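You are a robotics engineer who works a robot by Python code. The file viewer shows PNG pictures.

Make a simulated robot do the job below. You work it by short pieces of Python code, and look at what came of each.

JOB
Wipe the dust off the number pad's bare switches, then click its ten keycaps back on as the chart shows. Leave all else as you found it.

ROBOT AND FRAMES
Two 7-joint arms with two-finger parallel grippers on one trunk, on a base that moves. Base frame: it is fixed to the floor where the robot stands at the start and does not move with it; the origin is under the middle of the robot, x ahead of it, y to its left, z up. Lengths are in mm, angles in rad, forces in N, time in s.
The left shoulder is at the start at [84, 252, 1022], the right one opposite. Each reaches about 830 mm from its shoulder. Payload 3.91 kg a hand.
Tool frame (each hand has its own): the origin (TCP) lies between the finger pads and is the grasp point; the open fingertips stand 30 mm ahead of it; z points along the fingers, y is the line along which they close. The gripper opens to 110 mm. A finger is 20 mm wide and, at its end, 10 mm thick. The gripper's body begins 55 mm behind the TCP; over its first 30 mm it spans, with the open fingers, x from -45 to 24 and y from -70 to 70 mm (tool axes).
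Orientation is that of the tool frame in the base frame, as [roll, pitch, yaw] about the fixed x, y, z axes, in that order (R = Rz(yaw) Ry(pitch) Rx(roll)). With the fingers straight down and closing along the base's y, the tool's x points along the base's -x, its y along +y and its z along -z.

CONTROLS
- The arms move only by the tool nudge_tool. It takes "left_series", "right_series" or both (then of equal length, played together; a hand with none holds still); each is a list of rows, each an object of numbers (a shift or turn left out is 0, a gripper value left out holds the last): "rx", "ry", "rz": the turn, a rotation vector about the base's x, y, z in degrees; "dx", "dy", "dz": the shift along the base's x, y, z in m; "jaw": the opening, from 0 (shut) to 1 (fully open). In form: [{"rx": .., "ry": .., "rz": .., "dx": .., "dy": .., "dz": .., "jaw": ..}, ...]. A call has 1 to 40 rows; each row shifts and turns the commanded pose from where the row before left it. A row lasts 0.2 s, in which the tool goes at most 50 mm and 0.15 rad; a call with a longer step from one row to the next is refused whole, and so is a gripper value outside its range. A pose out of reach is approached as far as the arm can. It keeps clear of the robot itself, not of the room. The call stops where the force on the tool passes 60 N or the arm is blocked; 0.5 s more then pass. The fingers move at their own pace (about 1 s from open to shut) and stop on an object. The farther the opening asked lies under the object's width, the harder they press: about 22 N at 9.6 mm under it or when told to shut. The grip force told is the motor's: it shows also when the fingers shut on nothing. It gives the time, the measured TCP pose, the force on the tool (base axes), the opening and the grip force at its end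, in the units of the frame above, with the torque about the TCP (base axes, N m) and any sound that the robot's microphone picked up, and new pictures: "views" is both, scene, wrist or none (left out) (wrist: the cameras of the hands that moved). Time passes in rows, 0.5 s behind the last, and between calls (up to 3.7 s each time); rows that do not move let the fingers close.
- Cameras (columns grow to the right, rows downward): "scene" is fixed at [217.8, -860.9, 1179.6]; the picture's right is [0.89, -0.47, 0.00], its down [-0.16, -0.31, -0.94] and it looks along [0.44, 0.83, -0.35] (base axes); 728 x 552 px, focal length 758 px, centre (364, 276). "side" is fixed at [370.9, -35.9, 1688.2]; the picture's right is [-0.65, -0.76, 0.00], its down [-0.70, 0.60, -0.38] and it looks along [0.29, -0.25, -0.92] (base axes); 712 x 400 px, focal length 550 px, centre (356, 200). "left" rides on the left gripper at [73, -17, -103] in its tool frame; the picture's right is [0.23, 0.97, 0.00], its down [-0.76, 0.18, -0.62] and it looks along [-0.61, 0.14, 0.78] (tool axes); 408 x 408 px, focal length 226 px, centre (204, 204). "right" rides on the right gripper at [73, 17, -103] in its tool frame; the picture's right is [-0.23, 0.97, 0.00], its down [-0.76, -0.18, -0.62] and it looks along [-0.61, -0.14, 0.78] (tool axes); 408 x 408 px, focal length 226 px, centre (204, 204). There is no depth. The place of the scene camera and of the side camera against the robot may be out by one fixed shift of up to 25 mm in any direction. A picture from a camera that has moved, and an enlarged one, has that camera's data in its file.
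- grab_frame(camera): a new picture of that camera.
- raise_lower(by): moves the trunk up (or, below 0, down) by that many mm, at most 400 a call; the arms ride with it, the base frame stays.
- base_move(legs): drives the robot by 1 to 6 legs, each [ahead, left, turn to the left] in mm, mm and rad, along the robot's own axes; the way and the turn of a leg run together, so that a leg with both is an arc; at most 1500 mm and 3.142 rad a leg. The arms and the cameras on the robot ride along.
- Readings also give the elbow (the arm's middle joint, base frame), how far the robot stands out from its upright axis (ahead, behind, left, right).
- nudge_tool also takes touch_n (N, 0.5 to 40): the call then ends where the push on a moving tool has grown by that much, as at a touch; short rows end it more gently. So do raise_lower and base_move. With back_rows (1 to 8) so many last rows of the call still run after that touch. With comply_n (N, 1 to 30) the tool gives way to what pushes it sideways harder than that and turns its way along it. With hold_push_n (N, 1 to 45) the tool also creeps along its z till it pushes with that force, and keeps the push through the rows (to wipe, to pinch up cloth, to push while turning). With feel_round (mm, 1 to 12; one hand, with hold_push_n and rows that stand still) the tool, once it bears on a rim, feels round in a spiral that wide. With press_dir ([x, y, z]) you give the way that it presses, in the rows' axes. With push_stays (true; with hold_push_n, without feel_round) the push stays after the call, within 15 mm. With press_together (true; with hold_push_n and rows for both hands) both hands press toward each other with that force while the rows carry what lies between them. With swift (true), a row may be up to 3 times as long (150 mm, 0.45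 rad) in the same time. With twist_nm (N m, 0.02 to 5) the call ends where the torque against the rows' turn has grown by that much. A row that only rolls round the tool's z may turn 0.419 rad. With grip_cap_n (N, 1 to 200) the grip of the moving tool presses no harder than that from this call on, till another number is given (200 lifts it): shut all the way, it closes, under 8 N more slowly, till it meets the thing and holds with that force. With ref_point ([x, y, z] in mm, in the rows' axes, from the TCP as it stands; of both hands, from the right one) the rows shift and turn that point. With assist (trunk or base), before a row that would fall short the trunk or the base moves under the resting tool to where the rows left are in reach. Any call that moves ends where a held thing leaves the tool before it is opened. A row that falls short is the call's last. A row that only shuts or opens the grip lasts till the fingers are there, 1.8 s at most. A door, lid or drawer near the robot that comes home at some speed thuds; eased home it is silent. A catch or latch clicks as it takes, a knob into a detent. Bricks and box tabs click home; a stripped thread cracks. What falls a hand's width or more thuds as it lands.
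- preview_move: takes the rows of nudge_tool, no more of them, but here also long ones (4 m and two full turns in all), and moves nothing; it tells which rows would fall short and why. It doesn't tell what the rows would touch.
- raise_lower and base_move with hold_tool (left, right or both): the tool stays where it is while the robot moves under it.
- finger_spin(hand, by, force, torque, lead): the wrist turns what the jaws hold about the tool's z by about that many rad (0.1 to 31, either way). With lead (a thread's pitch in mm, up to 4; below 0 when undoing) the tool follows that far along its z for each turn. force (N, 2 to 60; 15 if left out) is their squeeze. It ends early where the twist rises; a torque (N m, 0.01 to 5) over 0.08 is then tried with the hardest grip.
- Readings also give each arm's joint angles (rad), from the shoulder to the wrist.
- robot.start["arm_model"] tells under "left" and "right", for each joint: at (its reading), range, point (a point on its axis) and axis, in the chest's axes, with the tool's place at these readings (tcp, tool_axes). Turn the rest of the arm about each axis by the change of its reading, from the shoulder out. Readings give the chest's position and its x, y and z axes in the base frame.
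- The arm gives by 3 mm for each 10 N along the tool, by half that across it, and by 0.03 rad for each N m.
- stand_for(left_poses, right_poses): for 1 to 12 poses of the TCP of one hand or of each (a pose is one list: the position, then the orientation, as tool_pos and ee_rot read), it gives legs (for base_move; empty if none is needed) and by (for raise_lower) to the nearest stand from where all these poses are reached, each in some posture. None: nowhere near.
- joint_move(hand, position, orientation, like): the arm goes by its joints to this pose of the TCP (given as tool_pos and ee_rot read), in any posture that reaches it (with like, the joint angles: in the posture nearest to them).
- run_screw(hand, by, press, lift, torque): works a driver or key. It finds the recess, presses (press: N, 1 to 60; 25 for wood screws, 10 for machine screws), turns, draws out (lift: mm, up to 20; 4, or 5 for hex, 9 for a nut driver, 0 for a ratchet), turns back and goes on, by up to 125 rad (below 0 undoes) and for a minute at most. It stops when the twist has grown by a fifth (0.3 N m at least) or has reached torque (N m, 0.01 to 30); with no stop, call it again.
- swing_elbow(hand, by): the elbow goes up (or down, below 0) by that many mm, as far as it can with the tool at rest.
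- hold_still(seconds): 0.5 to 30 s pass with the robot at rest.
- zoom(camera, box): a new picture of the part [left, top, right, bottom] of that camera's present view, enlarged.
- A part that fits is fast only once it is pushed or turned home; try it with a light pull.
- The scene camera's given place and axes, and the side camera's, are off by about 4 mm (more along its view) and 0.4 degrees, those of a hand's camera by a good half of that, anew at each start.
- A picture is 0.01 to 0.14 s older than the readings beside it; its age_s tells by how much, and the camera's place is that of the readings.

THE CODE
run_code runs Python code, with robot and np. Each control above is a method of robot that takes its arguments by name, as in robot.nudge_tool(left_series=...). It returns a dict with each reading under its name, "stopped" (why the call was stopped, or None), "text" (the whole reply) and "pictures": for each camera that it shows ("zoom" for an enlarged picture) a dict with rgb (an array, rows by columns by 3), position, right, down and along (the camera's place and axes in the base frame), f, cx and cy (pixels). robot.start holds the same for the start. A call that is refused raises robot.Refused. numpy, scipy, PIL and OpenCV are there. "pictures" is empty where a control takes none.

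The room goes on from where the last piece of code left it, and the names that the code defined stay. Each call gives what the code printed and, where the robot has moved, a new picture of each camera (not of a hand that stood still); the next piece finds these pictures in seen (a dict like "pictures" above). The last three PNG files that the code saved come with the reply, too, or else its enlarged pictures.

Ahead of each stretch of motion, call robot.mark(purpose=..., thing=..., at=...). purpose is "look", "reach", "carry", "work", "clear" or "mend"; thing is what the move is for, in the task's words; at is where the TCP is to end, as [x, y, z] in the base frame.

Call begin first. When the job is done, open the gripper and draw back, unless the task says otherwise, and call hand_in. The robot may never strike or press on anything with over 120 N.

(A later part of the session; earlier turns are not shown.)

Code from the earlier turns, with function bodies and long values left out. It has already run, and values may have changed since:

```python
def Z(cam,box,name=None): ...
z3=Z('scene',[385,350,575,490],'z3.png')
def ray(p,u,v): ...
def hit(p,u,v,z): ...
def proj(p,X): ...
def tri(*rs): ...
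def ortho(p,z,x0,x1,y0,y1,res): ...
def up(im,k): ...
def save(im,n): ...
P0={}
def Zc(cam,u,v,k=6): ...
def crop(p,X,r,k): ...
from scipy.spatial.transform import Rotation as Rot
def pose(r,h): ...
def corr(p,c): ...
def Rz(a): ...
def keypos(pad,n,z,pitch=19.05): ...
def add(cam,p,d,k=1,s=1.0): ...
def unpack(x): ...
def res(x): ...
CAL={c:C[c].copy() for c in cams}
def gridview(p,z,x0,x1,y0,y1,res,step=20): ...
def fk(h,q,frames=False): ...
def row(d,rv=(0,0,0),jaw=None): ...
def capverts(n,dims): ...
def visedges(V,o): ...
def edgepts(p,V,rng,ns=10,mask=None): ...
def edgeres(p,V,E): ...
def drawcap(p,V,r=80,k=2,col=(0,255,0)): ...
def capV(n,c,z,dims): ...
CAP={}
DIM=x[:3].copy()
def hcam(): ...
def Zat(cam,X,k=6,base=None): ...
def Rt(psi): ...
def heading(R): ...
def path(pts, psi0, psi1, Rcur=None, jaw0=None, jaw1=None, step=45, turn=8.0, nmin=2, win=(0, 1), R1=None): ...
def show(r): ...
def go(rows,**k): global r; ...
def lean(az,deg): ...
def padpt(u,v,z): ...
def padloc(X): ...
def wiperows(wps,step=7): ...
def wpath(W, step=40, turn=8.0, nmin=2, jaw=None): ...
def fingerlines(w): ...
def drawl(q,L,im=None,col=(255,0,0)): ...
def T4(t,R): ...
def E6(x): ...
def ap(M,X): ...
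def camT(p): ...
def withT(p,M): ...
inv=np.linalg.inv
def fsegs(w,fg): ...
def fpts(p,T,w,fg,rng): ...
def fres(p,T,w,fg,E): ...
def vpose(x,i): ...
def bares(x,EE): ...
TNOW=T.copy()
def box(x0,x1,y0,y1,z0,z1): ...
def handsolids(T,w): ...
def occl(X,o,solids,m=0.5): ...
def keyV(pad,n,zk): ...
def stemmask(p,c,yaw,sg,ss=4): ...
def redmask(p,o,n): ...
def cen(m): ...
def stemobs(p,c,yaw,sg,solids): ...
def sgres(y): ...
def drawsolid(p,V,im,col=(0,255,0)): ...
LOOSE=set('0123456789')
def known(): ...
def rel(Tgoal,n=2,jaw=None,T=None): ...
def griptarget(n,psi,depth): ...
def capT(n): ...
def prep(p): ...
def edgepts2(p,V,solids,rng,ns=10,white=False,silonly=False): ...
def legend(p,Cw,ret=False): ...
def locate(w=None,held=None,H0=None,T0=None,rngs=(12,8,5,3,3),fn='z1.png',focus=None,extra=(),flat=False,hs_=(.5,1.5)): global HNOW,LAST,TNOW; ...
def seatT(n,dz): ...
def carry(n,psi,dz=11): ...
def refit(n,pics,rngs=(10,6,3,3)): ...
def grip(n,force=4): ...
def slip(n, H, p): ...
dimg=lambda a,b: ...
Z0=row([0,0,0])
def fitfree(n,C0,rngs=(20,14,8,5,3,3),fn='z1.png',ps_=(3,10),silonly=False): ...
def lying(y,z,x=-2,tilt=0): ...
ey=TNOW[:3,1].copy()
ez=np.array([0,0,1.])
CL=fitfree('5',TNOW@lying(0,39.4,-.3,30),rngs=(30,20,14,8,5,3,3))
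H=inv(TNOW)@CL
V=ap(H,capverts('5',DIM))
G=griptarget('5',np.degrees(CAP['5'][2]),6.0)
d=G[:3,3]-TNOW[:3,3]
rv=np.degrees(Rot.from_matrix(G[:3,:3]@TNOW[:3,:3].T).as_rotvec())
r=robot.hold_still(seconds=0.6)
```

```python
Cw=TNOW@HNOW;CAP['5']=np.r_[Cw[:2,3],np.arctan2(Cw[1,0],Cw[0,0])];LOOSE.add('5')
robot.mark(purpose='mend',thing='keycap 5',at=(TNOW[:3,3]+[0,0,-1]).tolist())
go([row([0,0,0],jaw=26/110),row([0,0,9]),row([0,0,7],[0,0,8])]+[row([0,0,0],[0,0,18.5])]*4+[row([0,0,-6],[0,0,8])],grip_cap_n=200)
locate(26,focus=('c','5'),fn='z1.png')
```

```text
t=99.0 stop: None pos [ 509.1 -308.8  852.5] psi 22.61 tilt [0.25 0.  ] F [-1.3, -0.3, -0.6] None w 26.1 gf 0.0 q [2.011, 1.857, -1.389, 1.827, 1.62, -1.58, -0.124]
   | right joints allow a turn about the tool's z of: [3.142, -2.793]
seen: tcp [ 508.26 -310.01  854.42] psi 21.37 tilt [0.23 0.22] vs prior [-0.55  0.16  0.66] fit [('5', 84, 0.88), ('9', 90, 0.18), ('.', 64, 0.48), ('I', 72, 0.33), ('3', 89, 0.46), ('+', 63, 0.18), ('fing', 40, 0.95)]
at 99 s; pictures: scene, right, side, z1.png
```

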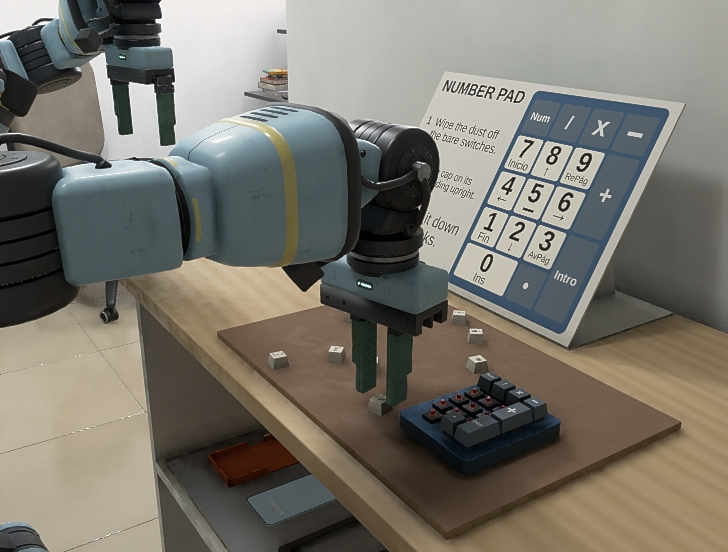

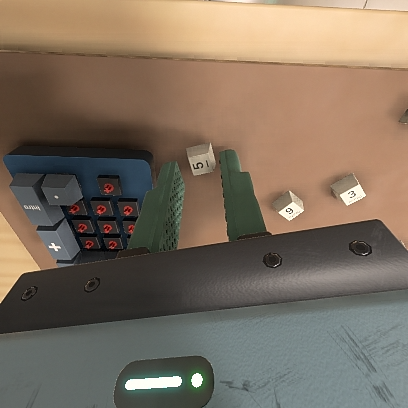

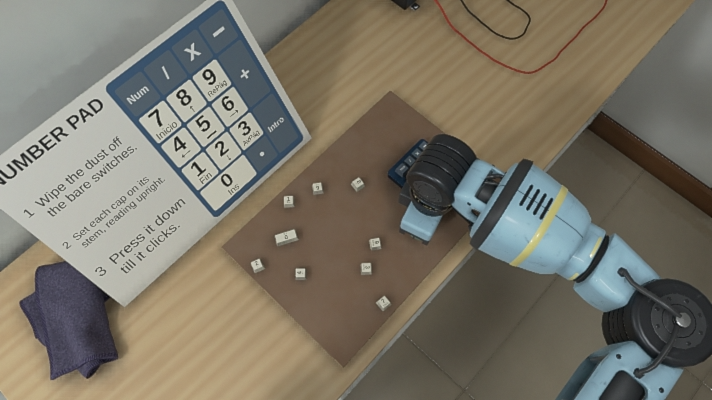

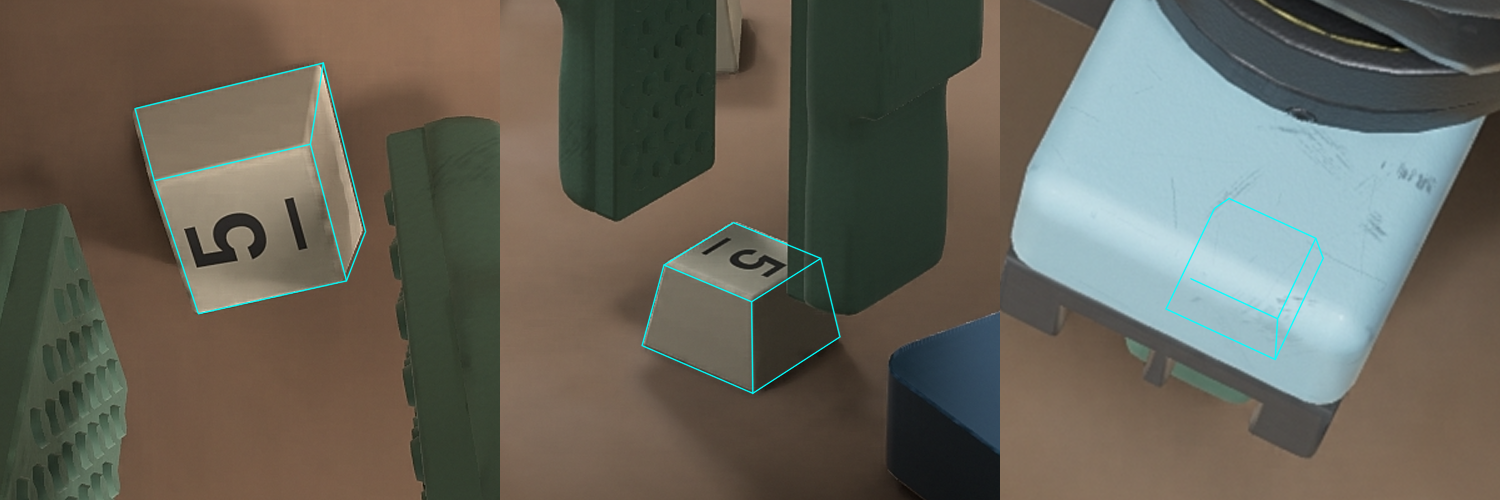

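```python
def still(s=.5):
    global r
    r=robot.hold_still(seconds=s);show(r)
still();locate(26,focus=('c','5'),fn=None)
G=griptarget('5',np.degrees(CAP['5'][2])+90,5.5)
robot.mark(purpose='mend',thing='keycap 5',at=G[:3,3].tolist())
go(rel(G,2)+[Z0]*3);locate(26,focus=('c','5'),fn=None)
grip('5',8)
still(.8)
```

```text
t=99.5 stop: None pos [ 509.1 -308.7  852.6] psi 22.44 tilt [ 0.16 -0.09] F [-0.6, 0.4, -0.2] [-0.17, -0.3, -0.06] w 26.1 gf 0.1 q [2.011, 1.857, -1.389, 1.827, 1.62, -1.58, -0.119]
seen: tcp [ 508.07 -309.69  853.69] psi 22.32 tilt [ 0.05 -0.16] vs prior [-0.84  0.37 -0.2 ] fit [('5', 88, 0.31), ('9', 89, 0.3), ('.', 69, 0.32), ('I', 70, 0.29), ('3', 88, 0.45), ('+', 69, 0.29), ('fing', 39, 0.51)]
t=100.6 stop: None pos [ 508.9 -308.1  843.2] psi 22.78 tilt [ 0.22 -0.07] F [0.5, 0.4, 0.1] [0.2, 0.14, -0.2] w 26.1 gf 0.0 q [1.998, 1.861, -1.407, 1.833, 1.614, -1.55, -0.126]
   | right joints allow a turn about the tool's z of: [3.142, -2.793]
seen: tcp [ 507.18 -309.03  845.  ] psi 22.80 tilt [-0.02 -0.17] vs prior [-0.53  0.56  0.17] fit [('5', 90, 0.43), ('.', 66, 0.38), ('3', 70, 0.45), ('+', 49, 0.31), ('fing', 39, 0.74)]
depth before 4.98
t=102.1 stop: None pos [ 508.1 -310.4  843.1] psi 22.78 tilt [-0.    0.16] F [-0.8, 0.3, 3.0] [0.18, -0.04, 0.68] w 14.8 gf 6.4 q [2.047, 1.859, -1.442, 1.827, 1.609, -1.567, -0.129]
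   | right joints allow a turn about the tool's z of: [3.142, -2.793]
seen: tcp [ 507.13 -309.66  845.51] psi 22.85 tilt [-0.08 -0.06] vs prior [-0.37  1.45  0.28] fit [('.', 67, 0.41), ('3', 72, 0.44), ('+', 49, 0.64), ('fing', 30, 1.21), ('heldH', 41, 0.26), ('heldS', 40, 0.98), ('leg', 2, 0.21)]
  cap in tool [ 0.04  0.   36.86] depth 4.53 tilt [ 0.09 -0.03] | world yaw -67.12 tilt [ 0.01 -0.  ] | from seat (u,v,z) [-52.35  70.39 -21.02]
t=102.9 stop: None pos [ 508.1 -310.3  843.1] psi 22.78 tilt [0.15 0.1 ] F [-0.4, -1.4, 2.5] [-0.01, -0.35, 2.39] w 14.8 gf 6.5 q [2.046, 1.859, -1.44, 1.829, 1.609, -1.566, -0.127]
at 103 s; pictures: scene, right, side, z1.png
```

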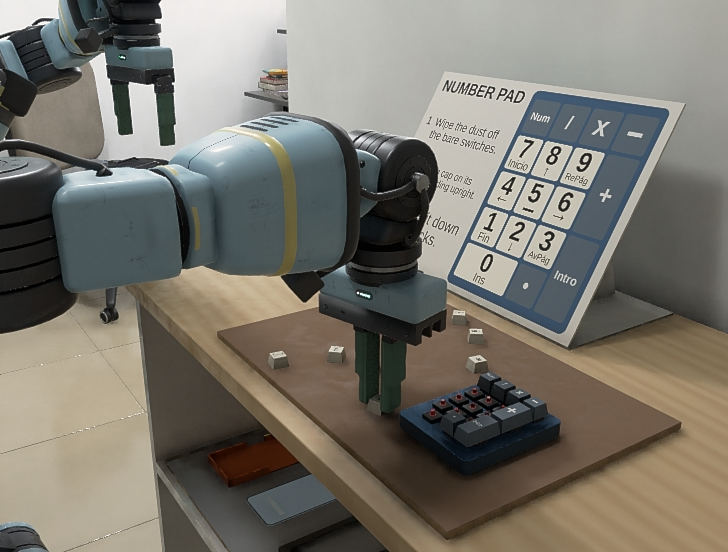

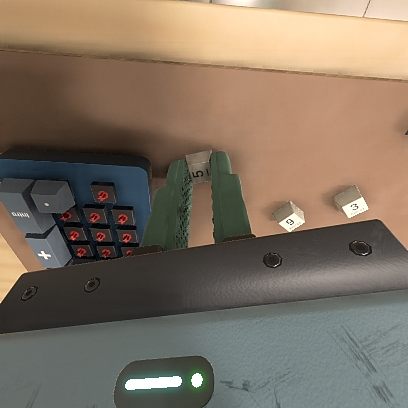

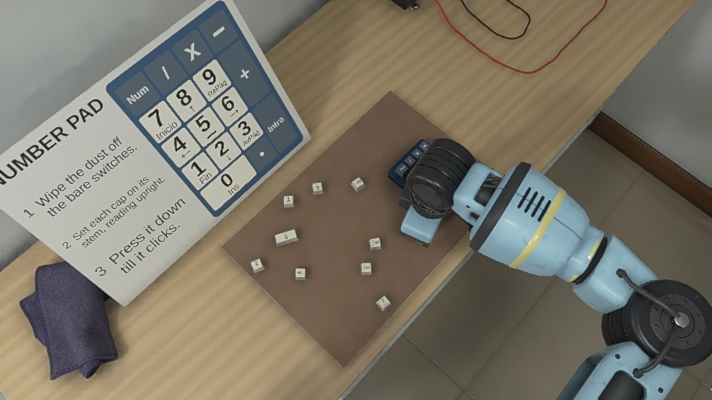

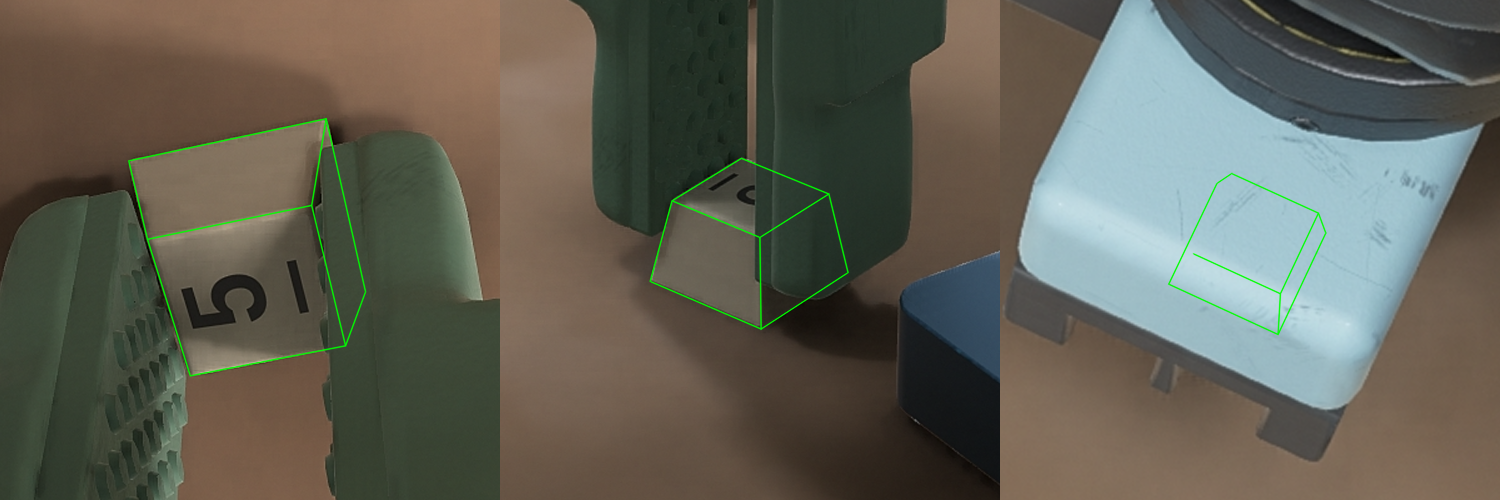

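```python
robot.mark(purpose='mend',thing='keycap 5',at=(TNOW[:3,3]+[0,0,2]).tolist())
go([row([0,0,0],jaw=12.3/110),Z0,Z0,Z0],grip_cap_n=200)
go([row([0,0,2.5]),Z0,Z0,Z0,Z0,Z0])
locate(held='5',H0=HNOW,hs_=(1.5,2),rngs=(16,12,8,5,3,3))
```

```text
t=103.9 stop: None pos [ 508.1 -310.3  843.1] psi 22.78 tilt [0.15 0.1 ] F [0.6, -0.7, 2.1] [0.17, -0.22, 2.28] w 14.8 gf 6.6 q [2.046, 1.859, -1.44, 1.829, 1.609, -1.566, -0.127]
   | right joints allow a turn about the tool's z of: [3.142, -2.793]
t=105.2 stop: None pos [ 508.  -309.3  847.5] psi 22.78 tilt [0.15 0.1 ] F [-0.7, -0.1, 1.7] [0.04, -0.31, 1.36] w 14.7 gf 5.4 q [2.047, 1.859, -1.433, 1.829, 1.611, -1.574, -0.129]
   | right joints allow a turn about the tool's z of: [3.142, -2.793]
seen: tcp [ 506.84 -309.77  847.74] psi 22.86 tilt [0.03 0.07] vs prior [-0.53  0.17 -0.48] fit [('9', 73, 0.29), ('.', 68, 0.44), ('3', 80, 0.3), ('+', 51, 0.29), ('fing', 32, 0.25), ('heldH', 44, 0.24), ('heldS', 41, 0.25), ('leg', 2, 0.39)]
  cap in tool [-0.1  -0.11 38.84] depth 2.55 tilt [0.47 0.7 ] | world yaw -67.57 tilt [-0.73  0.39] | from seat (u,v,z) [-52.4   70.32 -20.77]
at 105 s; pictures: scene, side, z1.png
```

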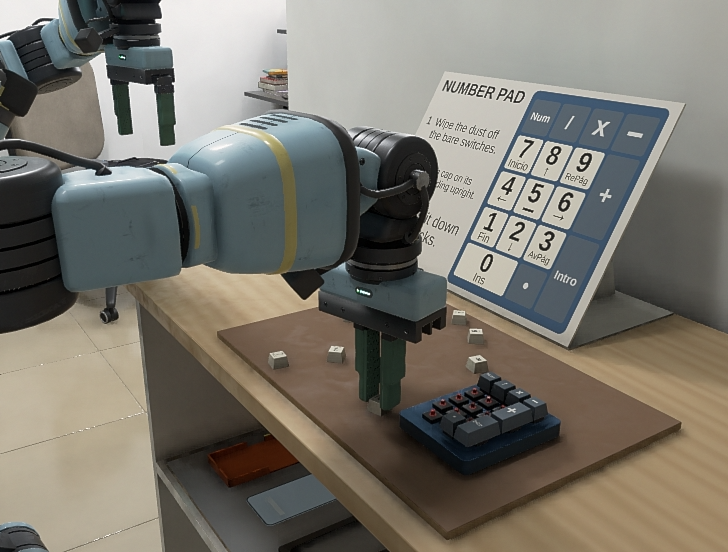

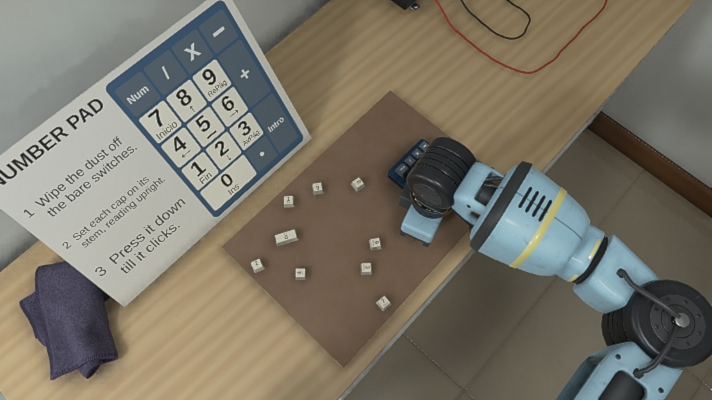

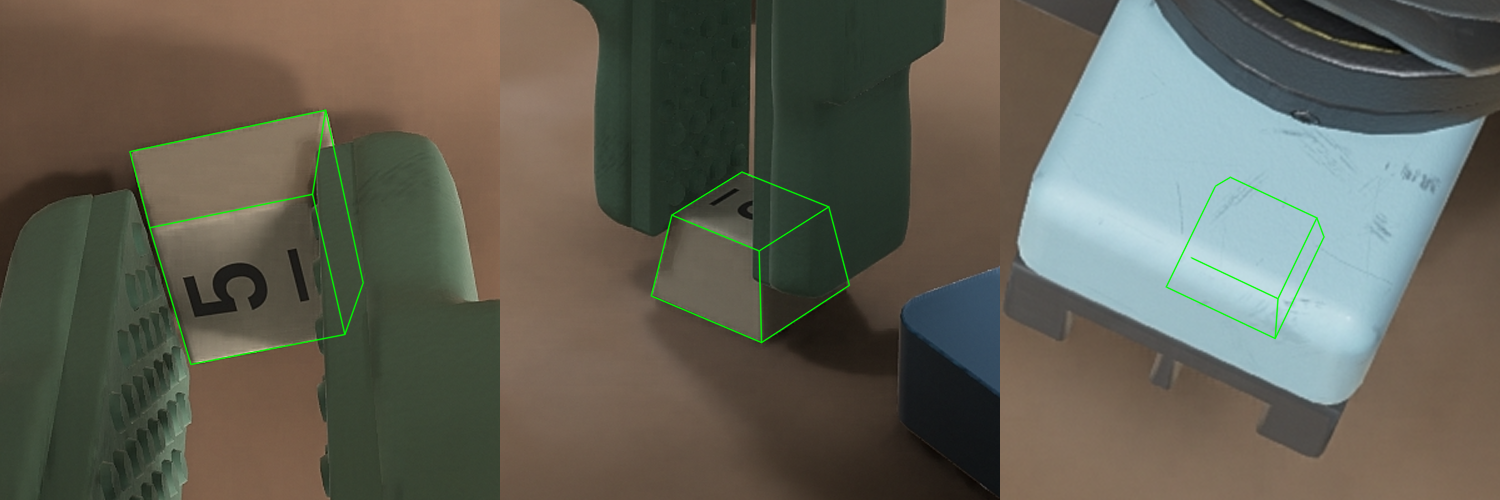

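```python
LOOSE.add('5');ex=TNOW[:3,0].copy();ex[2]=0
def toolF(): print('   tool-axes force',TNOW[:3,:3].T@np.array(r['right_mean force']))
robot.mark(purpose='mend',thing='keycap 5',at=(TNOW[:3,3]+[0,0,3]).tolist())
go([row([0,0,3]),row([0,0,2.5]),Z0,row([0,0,0],jaw=5/110),row([0,0,-2.5]),row([0,0,-2.2])]+[Z0]*5);toolF()
locate(focus=('c','5'),fn='z2.png')
go([row(2*ex)]+[Z0]*6);toolF()
locate(focus=('c','5'),fn='z1.png')
```

```text
t=107.7 stop: None pos [ 507.4 -309.   849.6] psi 22.78 tilt [0.22 0.06] F [0.1, -0.5, 6.2] [-0.52, -0.35, 6.81] w 4.5 gf 0.1 q [2.044, 1.859, -1.424, 1.829, 1.613, -1.578, -0.129]
   | right joints allow a turn about the tool's z of: [3.142, -2.793]
   tool-axes force [ 0.61 -0.11 -6.81]
seen: tcp [ 506.86 -309.74  850.64] psi 22.83 tilt [0.08 0.04] vs prior [-0.35 -0.39 -0.03] fit [('9', 80, 0.29), ('.', 66, 0.45), ('3', 87, 0.3), ('+', 57, 0.3), ('fing', 14, 1.01)]
t=109.2 stop: None pos [ 507.2 -309.   849.6] psi 22.84 tilt [0.41 0.07] F [2.8, 0.1, 5.7] [2.25, 0.06, 6.61] w 4.5 gf 0.1 q [2.044, 1.862, -1.424, 1.833, 1.613, -1.574, -0.129]
   | right joints allow a turn about the tool's z of: [3.142, -2.793]
   tool-axes force [-2.11 -0.82 -6.61]
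seen: tcp [ 506.57 -309.78  850.67] psi 22.88 tilt [0.28 0.07] vs prior [0.01 0.19 0.  ] fit [('9', 80, 0.3), ('.', 70, 0.44), ('I', 72, 0.31), ('3', 89, 0.3), ('+', 57, 0.31), ('fing', 15, 0.76)]
at 109 s; pictures: scene, right, side, z2.png, z1.png
```

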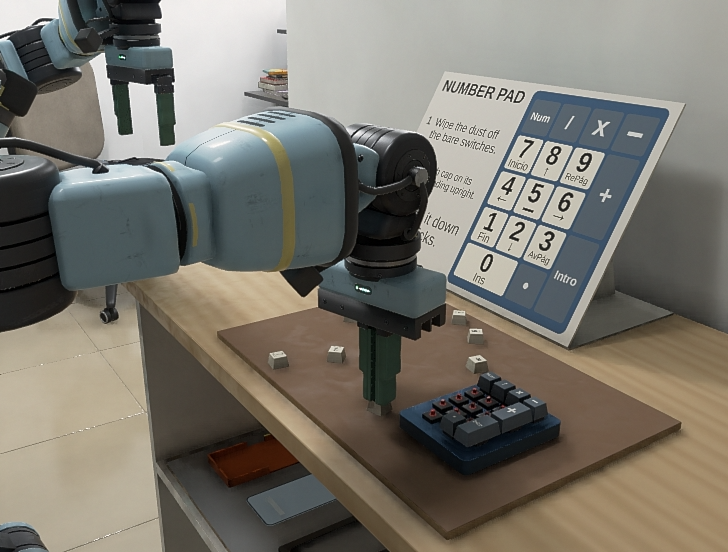

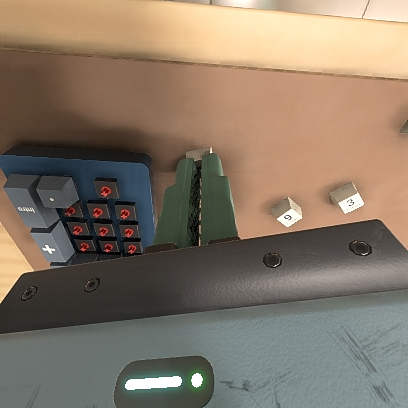

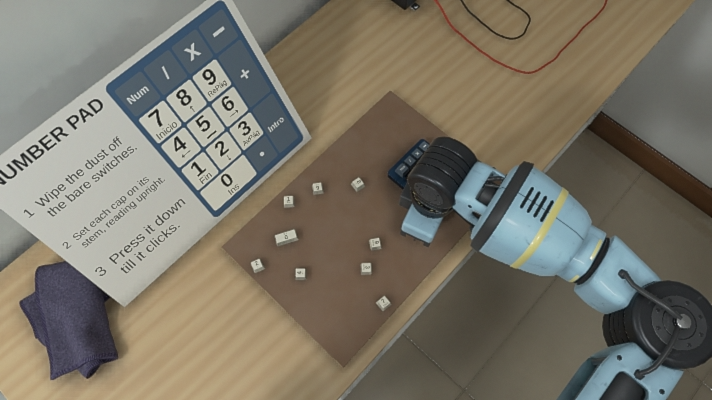

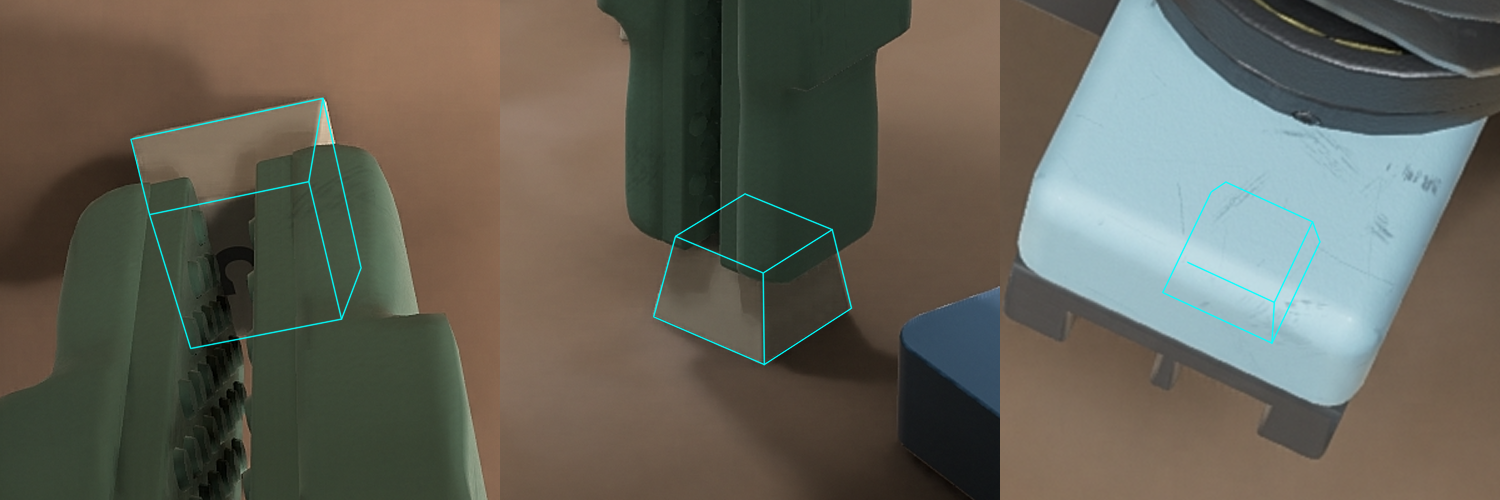

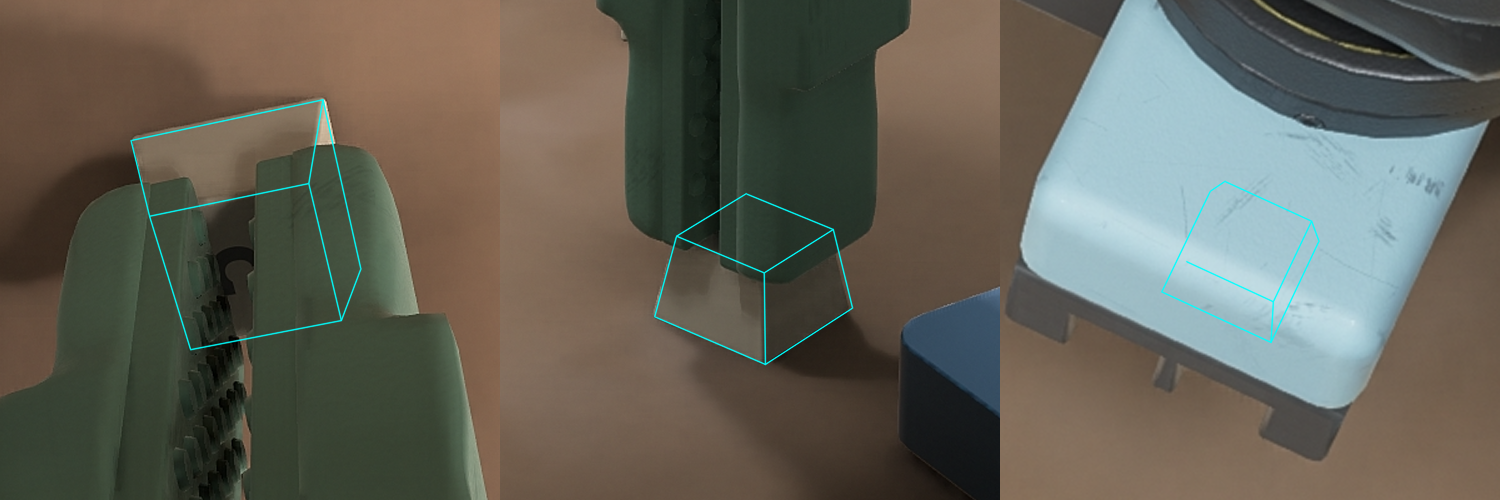

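```python
robot.mark(purpose='mend',thing='keycap 5',at=TNOW[:3,3].tolist())
go([row([0,0,0],jaw=0)]+[Z0]*4);toolF()
go([row(-3.5*ex)]+[Z0]*6);toolF()
locate(focus=('c','5'),fn='z1.png')
```

```text
t=110.6 stop: None pos [ 508.2 -309.3  849.1] psi 22.89 tilt [0.16 0.35] F [0.6, 1.0, 6.4] [1.1, 1.13, 6.13] w 0.0 gf 16.7 q [2.044, 1.862, -1.424, 1.827, 1.62, -1.578, -0.134]
   | right joints allow a turn about the tool's z of: [3.142, -2.793]
   tool-axes force [-1.48  0.61 -6.12]
t=112.1 stop: None pos [ 508.5 -308.5  849.5] psi 22.84 tilt [-0.1   0.24] F [-2.1, -0.9, 6.7] [-2.67, -0.75, 7.04] w 0.0 gf 17.7 q [2.04, 1.854, -1.421, 1.822, 1.616, -1.583, -0.129]
   | right joints allow a turn about the tool's z of: [3.142, -2.793]
   tool-axes force [ 2.72  0.34 -7.05]
seen: tcp [ 507.61 -309.32  850.64] psi 22.81 tilt [-0.25  0.22] vs prior [-0.49 -0.51 -0.31] fit [('9', 82, 0.3), ('.', 68, 0.44), ('3', 90, 0.29), ('+', 57, 0.29), ('fing', 10, 0.87)]
at 112 s; pictures: scene, right, side, z1.png
```

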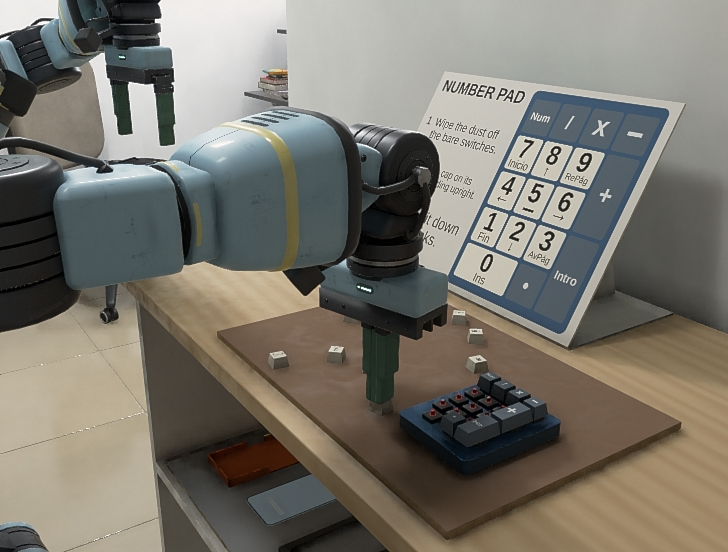

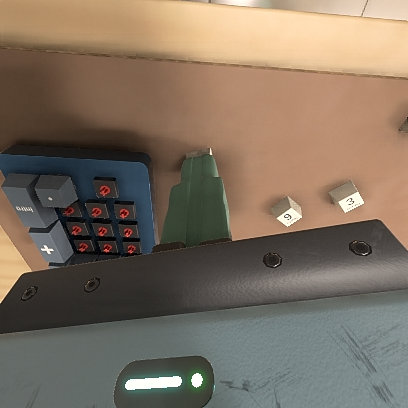

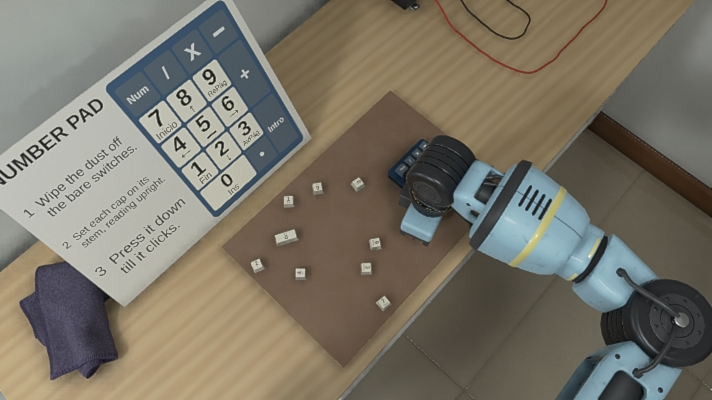

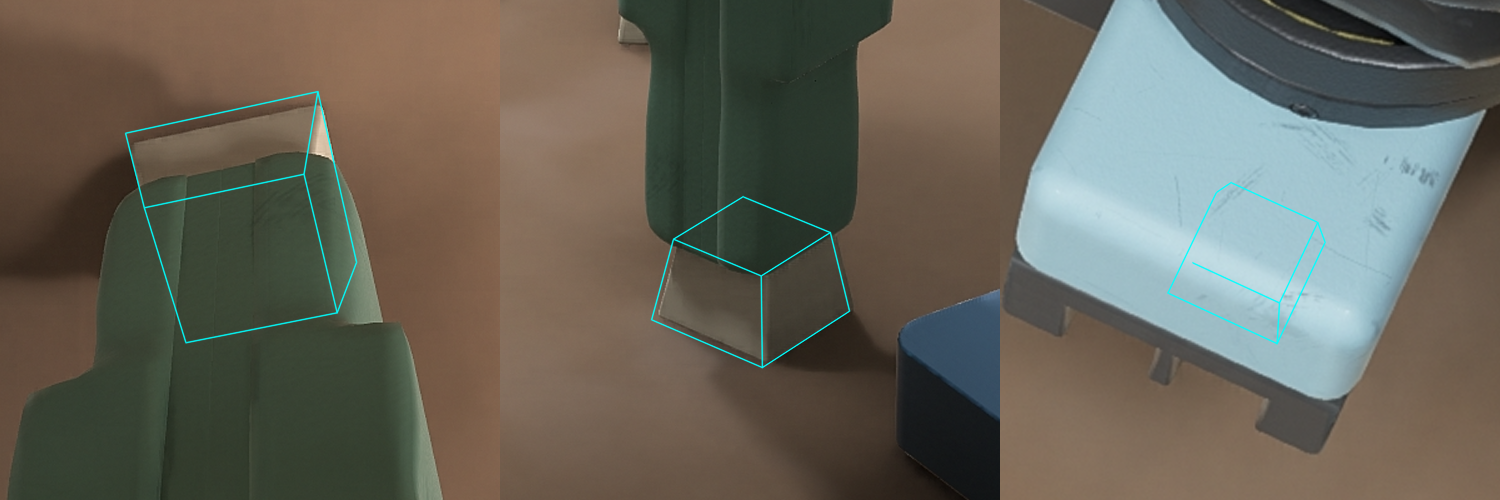

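```python
refit('5',[LAST['hz'],LAST['fp'][0]],(16,10,6,3,3))
robot.mark(purpose='mend',thing='keycap 5',at=(TNOW[:3,3]+[0,0,-6]).tolist())
go([row(2.2*ex+[0,0,1.5]),row([0,0,3.5]),Z0,row([0,0,0],jaw=24/110),Z0])
locate(24,focus=('c','5'),fn=None);refit('5',[LAST['hz'],LAST['fp'][0]],(10,6,3,3))
G=griptarget('5',np.degrees(CAP['5'][2])+90,5.5)
go(rel(G,2)+[Z0]*3);locate(24,focus=('c','5'),fn=None)
grip('5',1)
still(1.0)
go([row([0,0,2.5])]+[Z0]*4)
locate(held='5',H0=HNOW,hs_=(1.5,2),rngs=(16,12,8,5,3,3))
```

```text
5 moved [ 1.04  0.51 -0.04] 0.47101709125516084
t=113.4 stop: None pos [ 507.2 -310.   853. ] psi 22.89 tilt [0.15 0.23] F [0.2, -0.7, 0.4] [0.16, 0.27, 0.4] w 24.0 gf 0.0 q [2.04, 1.861, -1.414, 1.827, 1.616, -1.585, -0.131]
   | right joints allow a turn about the tool's z of: [3.142, -2.793]
seen: tcp [ 506.85 -310.02  853.18] psi 22.79 tilt [0.03 0.06] vs prior [-0.48  0.28 -0.36] fit [('5', 86, 0.98), ('9', 86, 0.23), ('.', 63, 0.3), ('I', 78, 0.29), ('3', 90, 0.32), ('+', 65, 0.3), ('fing', 40, 0.5)]
5 moved [-0.16 -0.25 -0.01] 0.4780464551312822
t=114.5 stop: None pos [ 507.8 -310.   842.7] psi 22.89 tilt [0.15 0.23] F [-0.8, 0.6, 0.0] [0.16, 0.04, -0.12] w 24.0 gf 0.1 q [2.028, 1.859, -1.431, 1.827, 1.613, -1.557, -0.129]
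   | right joints allow a turn about the tool's z of: [3.142, -2.793]
seen: tcp [ 507.75 -309.45  844.44] psi 22.85 tilt [0.02 0.1 ] vs prior [0.44 0.09 0.24] fit [('5', 89, 0.45), ('.', 65, 0.31), ('3', 71, 0.44), ('+', 48, 0.32), ('fing', 40, 0.52)]
depth before 5.54
t=115.5 stop: None pos [ 507.8 -310.   843.1] psi 22.89 tilt [0.15 0.23] F [-0.1, -0.6, 0.9] [0.28, -0.2, 0.55] w 15.3 gf 3.0 q [2.03, 1.859, -1.429, 1.827, 1.613, -1.557, -0.129]
   | right joints allow a turn about the tool's z of: [3.142, -2.793]
seen: tcp [ 507.68 -309.6   844.83] psi 22.87 tilt [0.04 0.13] vs prior [ 0.41 -0.04  0.22] fit [('.', 62, 0.43), ('3', 73, 0.31), ('+', 48, 0.32), ('fing', 30, 1.28), ('heldH', 42, 0.47), ('heldS', 39, 0.52), ('leg', 2, 0.07)]
  cap in tool [-0.42 -0.   36.19] depth 5.20 tilt [-0.1   0.09] | world yaw -66.85 tilt [ 0.01 -0.01] | from seat (u,v,z) [-51.27  70.63 -21.03]
t=116.5 stop: None pos [ 507.7 -310.   842.6] psi 22.89 tilt [0.18 0.17] F [0.4, 0.5, 1.1] [-0.03, 0.13, 1.05] w 16.1 gf 2.2 q [2.028, 1.859, -1.431, 1.829, 1.613, -1.555, -0.129]
t=117.6 stop: None pos [ 507.5 -309.3  846.5] psi 22.89 tilt [0.15 0.23] F [-0.5, -0.1, 0.2] [-0.09, 0.05, 0.13] w 14.9 gf 0.5 q [2.03, 1.859, -1.422, 1.827, 1.614, -1.564, -0.129]
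   | right joints allow a turn about the tool's z of: [3.142, -2.793]
seen: tcp [ 507.64 -309.71  847.27] psi 22.92 tilt [0.05 0.19] vs prior [ 0.42  0.13 -0.46] fit [('9', 74, 0.3), ('.', 68, 0.45), ('3', 78, 0.3), ('+', 52, 0.37), ('fing', 32, 1.14), ('heldH', 44, 0.24), ('heldS', 41, 0.23), ('leg', 2, 0.38)]
  cap in tool [-0.25 -0.08 38.32] depth 3.06 tilt [-0.22  0.67] | world yaw -67.40 tilt [-0.11  0.51] | from seat (u,v,z) [-51.44  70.45 -20.72]
at 118 s; pictures: scene, right, side, z1.png
```

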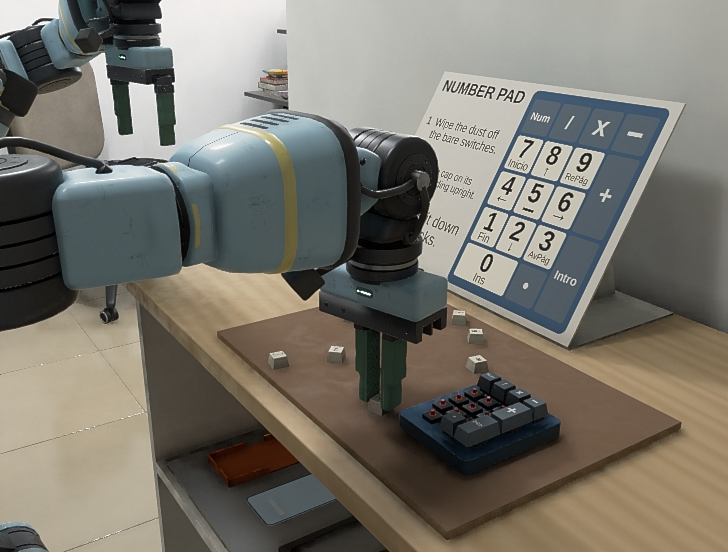

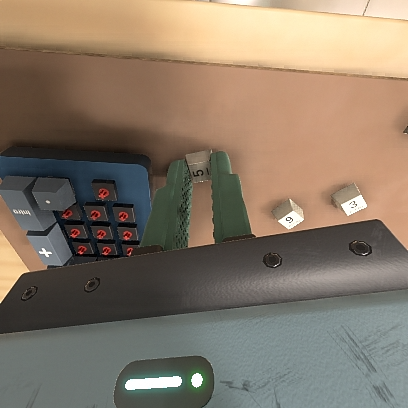

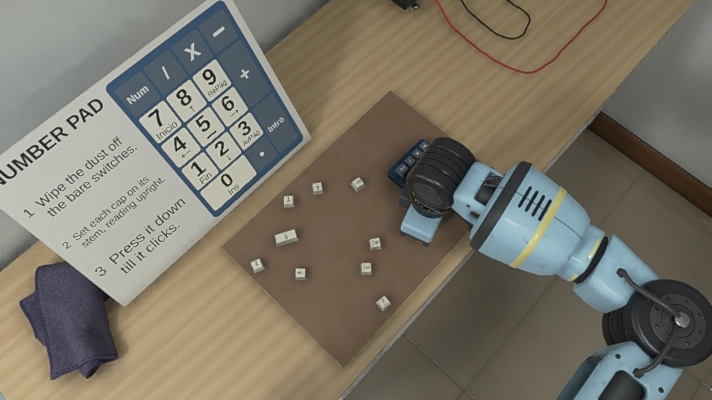

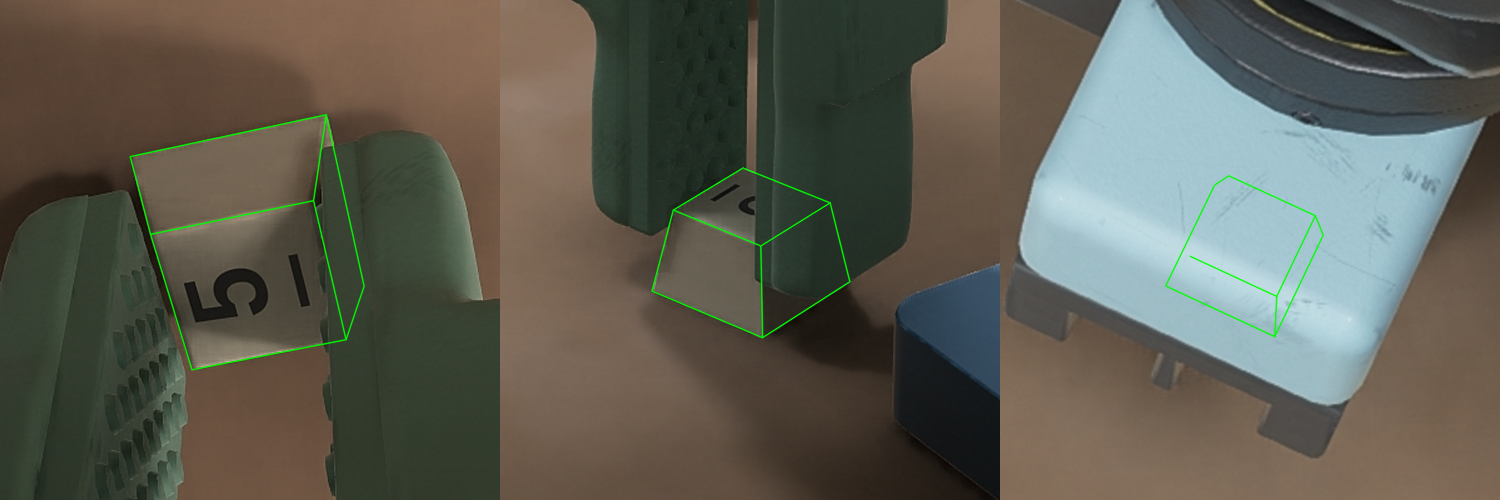

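```python
LOOSE.add('5')
p=corr(P0['d_pad'],CAL['side']);q=corr(z3,CAL['scene'])
for uv in[(240,368),(780,786),(1195,442),(900,745),(1195,368),(770,28),(240,305),(520,22)]: print(uv,padloc(hit(p,uv[0]/2,uv[1]/2,824.5)))
for uv in[(70,262),(290,424),(340,429),(655,303),(80,236),(320,150)]: print(uv,padloc(hit(q,*uv,824.5)))
```

```text
(240, 368) [ 49.06  37.18 824.5 ]
(780, 786) [-47.65  33.41 824.5 ]
(1195, 442) [-56.81 -46.47 824.5 ]
(900, 745) [-55.85  17.38 824.5 ]
(1195, 368) [-49.61 -55.45 824.5 ]
(770, 28) [ 29.22 -55.65 824.5 ]
(240, 305) [ 55.63  29.84 824.5 ]
(520, 22) [ 56.25 -31.61 824.5 ]
(70, 262) [-56.65  27.66 824.5 ]
(290, 424) [-56.63 -50.3  824.5 ]
(340, 429) [-49.   -57.47 824.5 ]
(655, 303) [ 44.01 -59.17 824.5 ]
(80, 236) [-47.7   35.79 824.5 ]
(320, 150) [ 27.43  36.51 824.5 ]
at 118 s; pictures: none, as the robot has not moved
```

```python
T=padpt(-44,-9.5,853.0);t=TNOW[:3,3]
robot.mark(purpose='mend',thing='number pad',at=T.tolist())
rows=[row([0,0,0],jaw=24/110)]+path([t,t+[0,0,16],t+[2,-10,30],T+[0,2,30]],heading(TNOW[:3,:3]),6,TNOW[:3,:3],.25,107,step=22)
go(rows+[Z0]*3,grip_cap_n=200);locate(107,fn=None)
go(rel(T4(T,Rt(6)),3)+[Z0]*3);locate(107,fn=None)
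go([row([0,0,0],jaw=0)]+[Z0]*3,grip_cap_n=8)
go([row([0,0,-2])]+[Z0]*6);toolF();locate(fn=None)
save(Z('scene',[370,350,550,486])['rgb'],'z1.png')
```

```text
t=120.2 stop: None pos [ 524.6 -384.6  881.7] psi 5.76 tilt [-0.22 -0.06] F [-0.4, -0.5, 0.1] [-0.02, 0.07, 0.1] w 106.6 gf 0.0 q [2.065, 1.805, -1.342, 1.522, 1.59, -1.696, -0.082]
   | right joints allow a turn about the tool's z of: [2.967, -2.793]
seen: tcp [ 524.63 -385.16  882.83] psi 5.75 tilt [-0.32  0.01] vs prior [ 0.06  1.02 -0.1 ] fit [('.', 83, 0.46), ('I', 84, 0.29), ('+', 74, 0.15), ('5', 90, 0.43), ('fing', 37, 0.77)]
t=121.5 stop: None pos [ 524.2 -388.7  851.9] psi 5.76 tilt [ 0.15 -0.36] F [-0.9, 0.2, -0.8] [-0.01, -0.19, 0.1] w 106.6 gf 0.1 q [2.028, 1.822, -1.41, 1.532, 1.6, -1.587, -0.091]
   | right joints allow a turn about the tool's z of: [2.967, -2.793]
seen: tcp [ 523.41 -388.96  852.29] psi 5.77 tilt [ 0.04 -0.24] vs prior [ 0.26  0.54 -0.73] fit [('.', 71, 0.62), ('I', 72, 0.16), ('+', 30, 0.3), ('5', 90, 0.29), ('fing', 37, 1.05)]
t=123.5 stop: None pos [ 524.1 -388.5  852.1] psi 6.28 tilt [ 0.26 -0.29] F [0.0, -0.3, 0.7] [0.08, 0.35, 0.21] w 93.9 gf 6.8 q [2.028, 1.822, -1.41, 1.532, 1.602, -1.587, -0.098]
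   | right joints allow a turn about the tool's z of: [2.967, -2.793]
t=125.0 stop: None pos [ 524.1 -388.5  852. ] psi 6.16 tilt [ 0.25 -0.18] F [0.1, -1.3, 3.9] [0.02, -0.69, 4.1] w 93.9 gf 7.0 q [2.026, 1.822, -1.41, 1.532, 1.604, -1.585, -0.098]
   | right joints allow a turn about the tool's z of: [2.967, -2.793]
   tool-axes force [ 0.05 -0.71 -4.1 ]
seen: tcp [ 523.39 -388.57  852.15] psi 6.15 tilt [ 0.16 -0.18] vs prior [ 0.19  0.49 -1.01] fit [('.', 69, 0.62), ('I', 70, 0.32), ('+', 30, 0.32), ('5', 90, 0.18), ('fing', 29, 2.03)]
at 125 s; pictures: scene, right, side, z1.png
```

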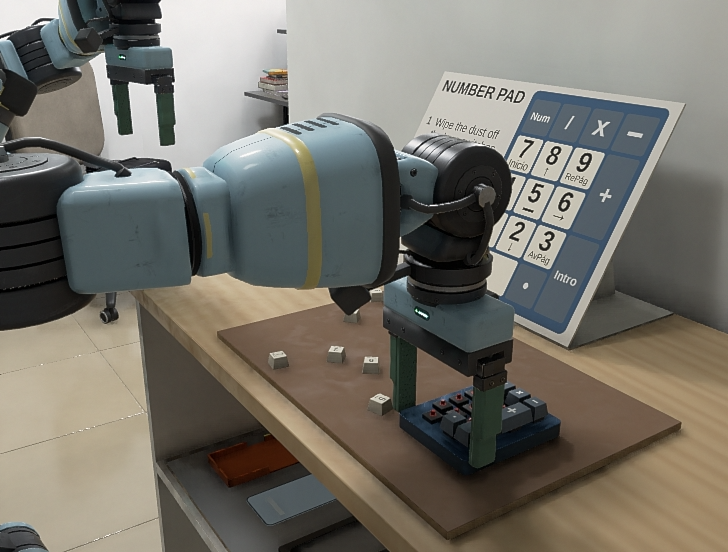

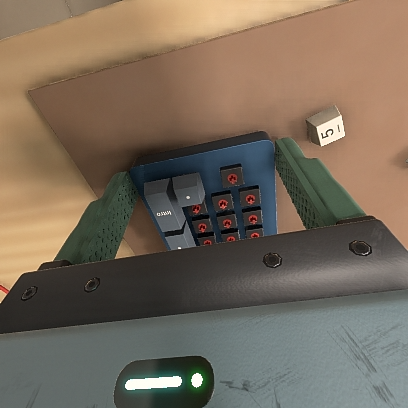

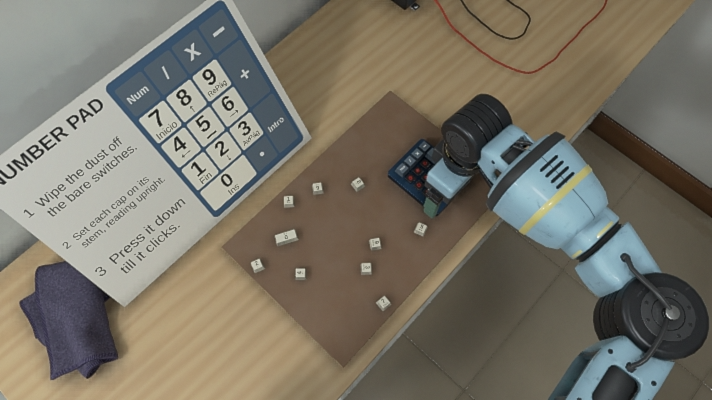

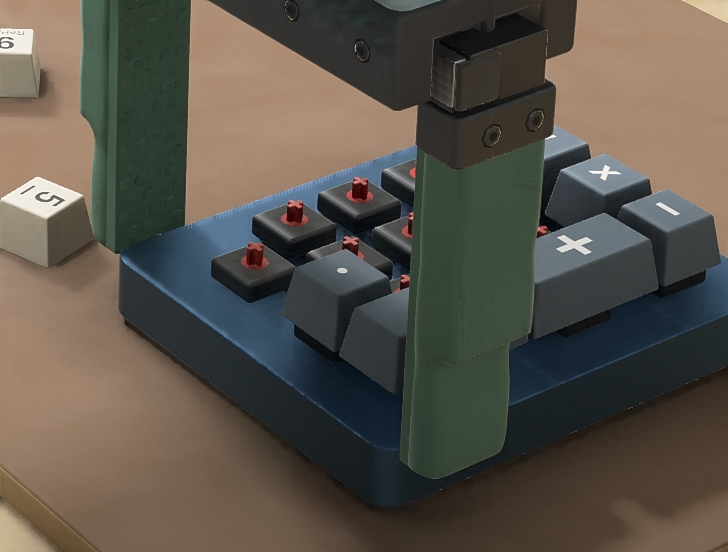

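```python
G=griptarget('5',np.degrees(CAP['5'][2])+90,-4);t=TNOW[:3,3];g=G[:3,3]
robot.mark(purpose='clear',thing='number pad',at=(t+[0,0,30]).tolist())
go([row([0,0,2]),Z0,row([0,0,0],jaw=106/110),row([0,0,12]),row([0,0,18])],grip_cap_n=200)
t=t+[0,0,30]
robot.mark(purpose='mend',thing='keycap 5',at=[g[0],g[1],839])
go(path([t,[g[0]+3,g[1]-12,880],g],heading(TNOW[:3,:3]),heading(G[:3,:3]),TNOW[:3,:3],None,24,step=22)+[Z0]*3)
locate(24,focus=('c','5'),fn='z2.png')
G[2,3]=838.9-1.3
go(rel(G,3)+[Z0]*4);locate(24,focus=('c','5'),fn=None)
grip('5',12)
still(.8)
go([row([0,0,2]),row([0,0,2])]+[Z0]*5)
locate(held='5',H0=HNOW,hs_=(1.5,2),rngs=(16,12,8,5,3,3))
```

```text
t=126.7 stop: None pos [ 524.5 -387.8  882.2] psi 6.22 tilt [ 0.42 -0.16] F [0.3, 0.0, -0.1] None w 105.7 gf 0.0 q [2.035, 1.817, -1.325, 1.524, 1.595, -1.677, -0.099]
   | right joints allow a turn about the tool's z of: [2.967, -2.793]
t=128.7 stop: None pos [ 507.5 -309.4  853.7] psi 22.61 tilt [0.33 0.1 ] F [-0.5, 1.3, 0.5] [0.05, -0.04, 0.01] w 23.6 gf 0.0 q [2.021, 1.859, -1.391, 1.824, 1.621, -1.587, -0.127]
   | right joints allow a turn about the tool's z of: [3.142, -2.793]
seen: tcp [ 507.81 -310.39  854.18] psi 22.67 tilt [0.09 0.15] vs prior [ 0.03 -0.12 -0.62] fit [('5', 88, 0.76), ('9', 90, 0.29), ('.', 67, 0.6), ('I', 74, 0.29), ('3', 88, 0.37), ('+', 71, 0.3), ('fing', 39, 0.75)]
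t=130.2 stop: None pos [ 509.4 -308.6  837.7] psi 22.61 tilt [0.33 0.1 ] F [0.2, -0.7, 1.3] [0.09, -0.39, 1.43] w 23.6 gf 0.2 q [2.0, 1.857, -1.422, 1.827, 1.614, -1.536, -0.124]
   | right joints allow a turn about the tool's z of: [3.142, -2.793]
seen: tcp [ 508.45 -309.43  838.82] psi 22.67 tilt [0.06 0.14] vs prior [ 0.08 -0.58  0.33] fit [('5', 85, 0.32), ('.', 67, 0.6), ('3', 59, 0.29), ('+', 43, 0.32), ('fing', 29, 1.02)]
depth before 11.17
t=131.0 stop: None pos [ 509.5 -308.3  837.7] psi 22.61 tilt [0.18 0.17] F [-2.4, 1.2, 2.7] [0.0, 0.1, 2.37] w 17.4 gf 10.3 q [1.998, 1.855, -1.422, 1.826, 1.614, -1.536, -0.124]
   | right joints allow a turn about the tool's z of: [3.142, -2.793]
seen: tcp [ 508.29 -308.88  838.79] psi 22.60 tilt [-0.    0.08] vs prior [-0.11 -0.3   0.31] fit [('.', 67, 0.43), ('3', 57, 0.3), ('+', 43, 0.46), ('fing', 27, 0.97), ('heldH', 52, 0.26), ('heldS', 40, 0.28), ('leg', 2, 0.31)]
  cap in tool [ 0.07  0.07 30.15] depth 11.23 tilt [-0.05  0.08] | world yaw -67.09 tilt [0.02 0.01] | from seat (u,v,z) [-51.1   71.17 -21.03]
t=131.8 stop: None pos [ 509.5 -308.3  837.7] psi 22.44 tilt [0.1 0.2] F [0.1, -0.8, 2.2] [-1.21, 0.58, 2.7] w 17.3 gf 10.7 q [1.998, 1.855, -1.422, 1.826, 1.614, -1.538, -0.122]
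t=133.3 stop: None pos [ 508.4 -307.9  840.3] psi 22.44 tilt [0.1 0.2] F [-0.2, 0.2, 0.6] [0.19, 0.15, 0.18] w 17.3 gf 10.4 q [2.0, 1.855, -1.414, 1.826, 1.616, -1.546, -0.122]
   | right joints allow a turn about the tool's z of: [3.142, -2.793]
seen: tcp [ 508.37 -309.1   841.57] psi 22.58 tilt [-0.08  0.13] vs prior [-0.03 -0.63 -0.47] fit [('.', 70, 0.41), ('3', 64, 0.29), ('+', 45, 0.49), ('fing', 26, 1.01), ('heldH', 38, 0.2), ('heldS', 37, 0.48), ('leg', 2, 0.2)]
  cap in tool [ 0.32  0.04 30.36] depth 10.99 tilt [-0.51  3.93] | world yaw -67.36 tilt [-0.96  3.7 ] | from seat (u,v,z) [-51.32  70.89 -18.47]
at 133 s; pictures: scene, right, side, z2.png, z1.png
```

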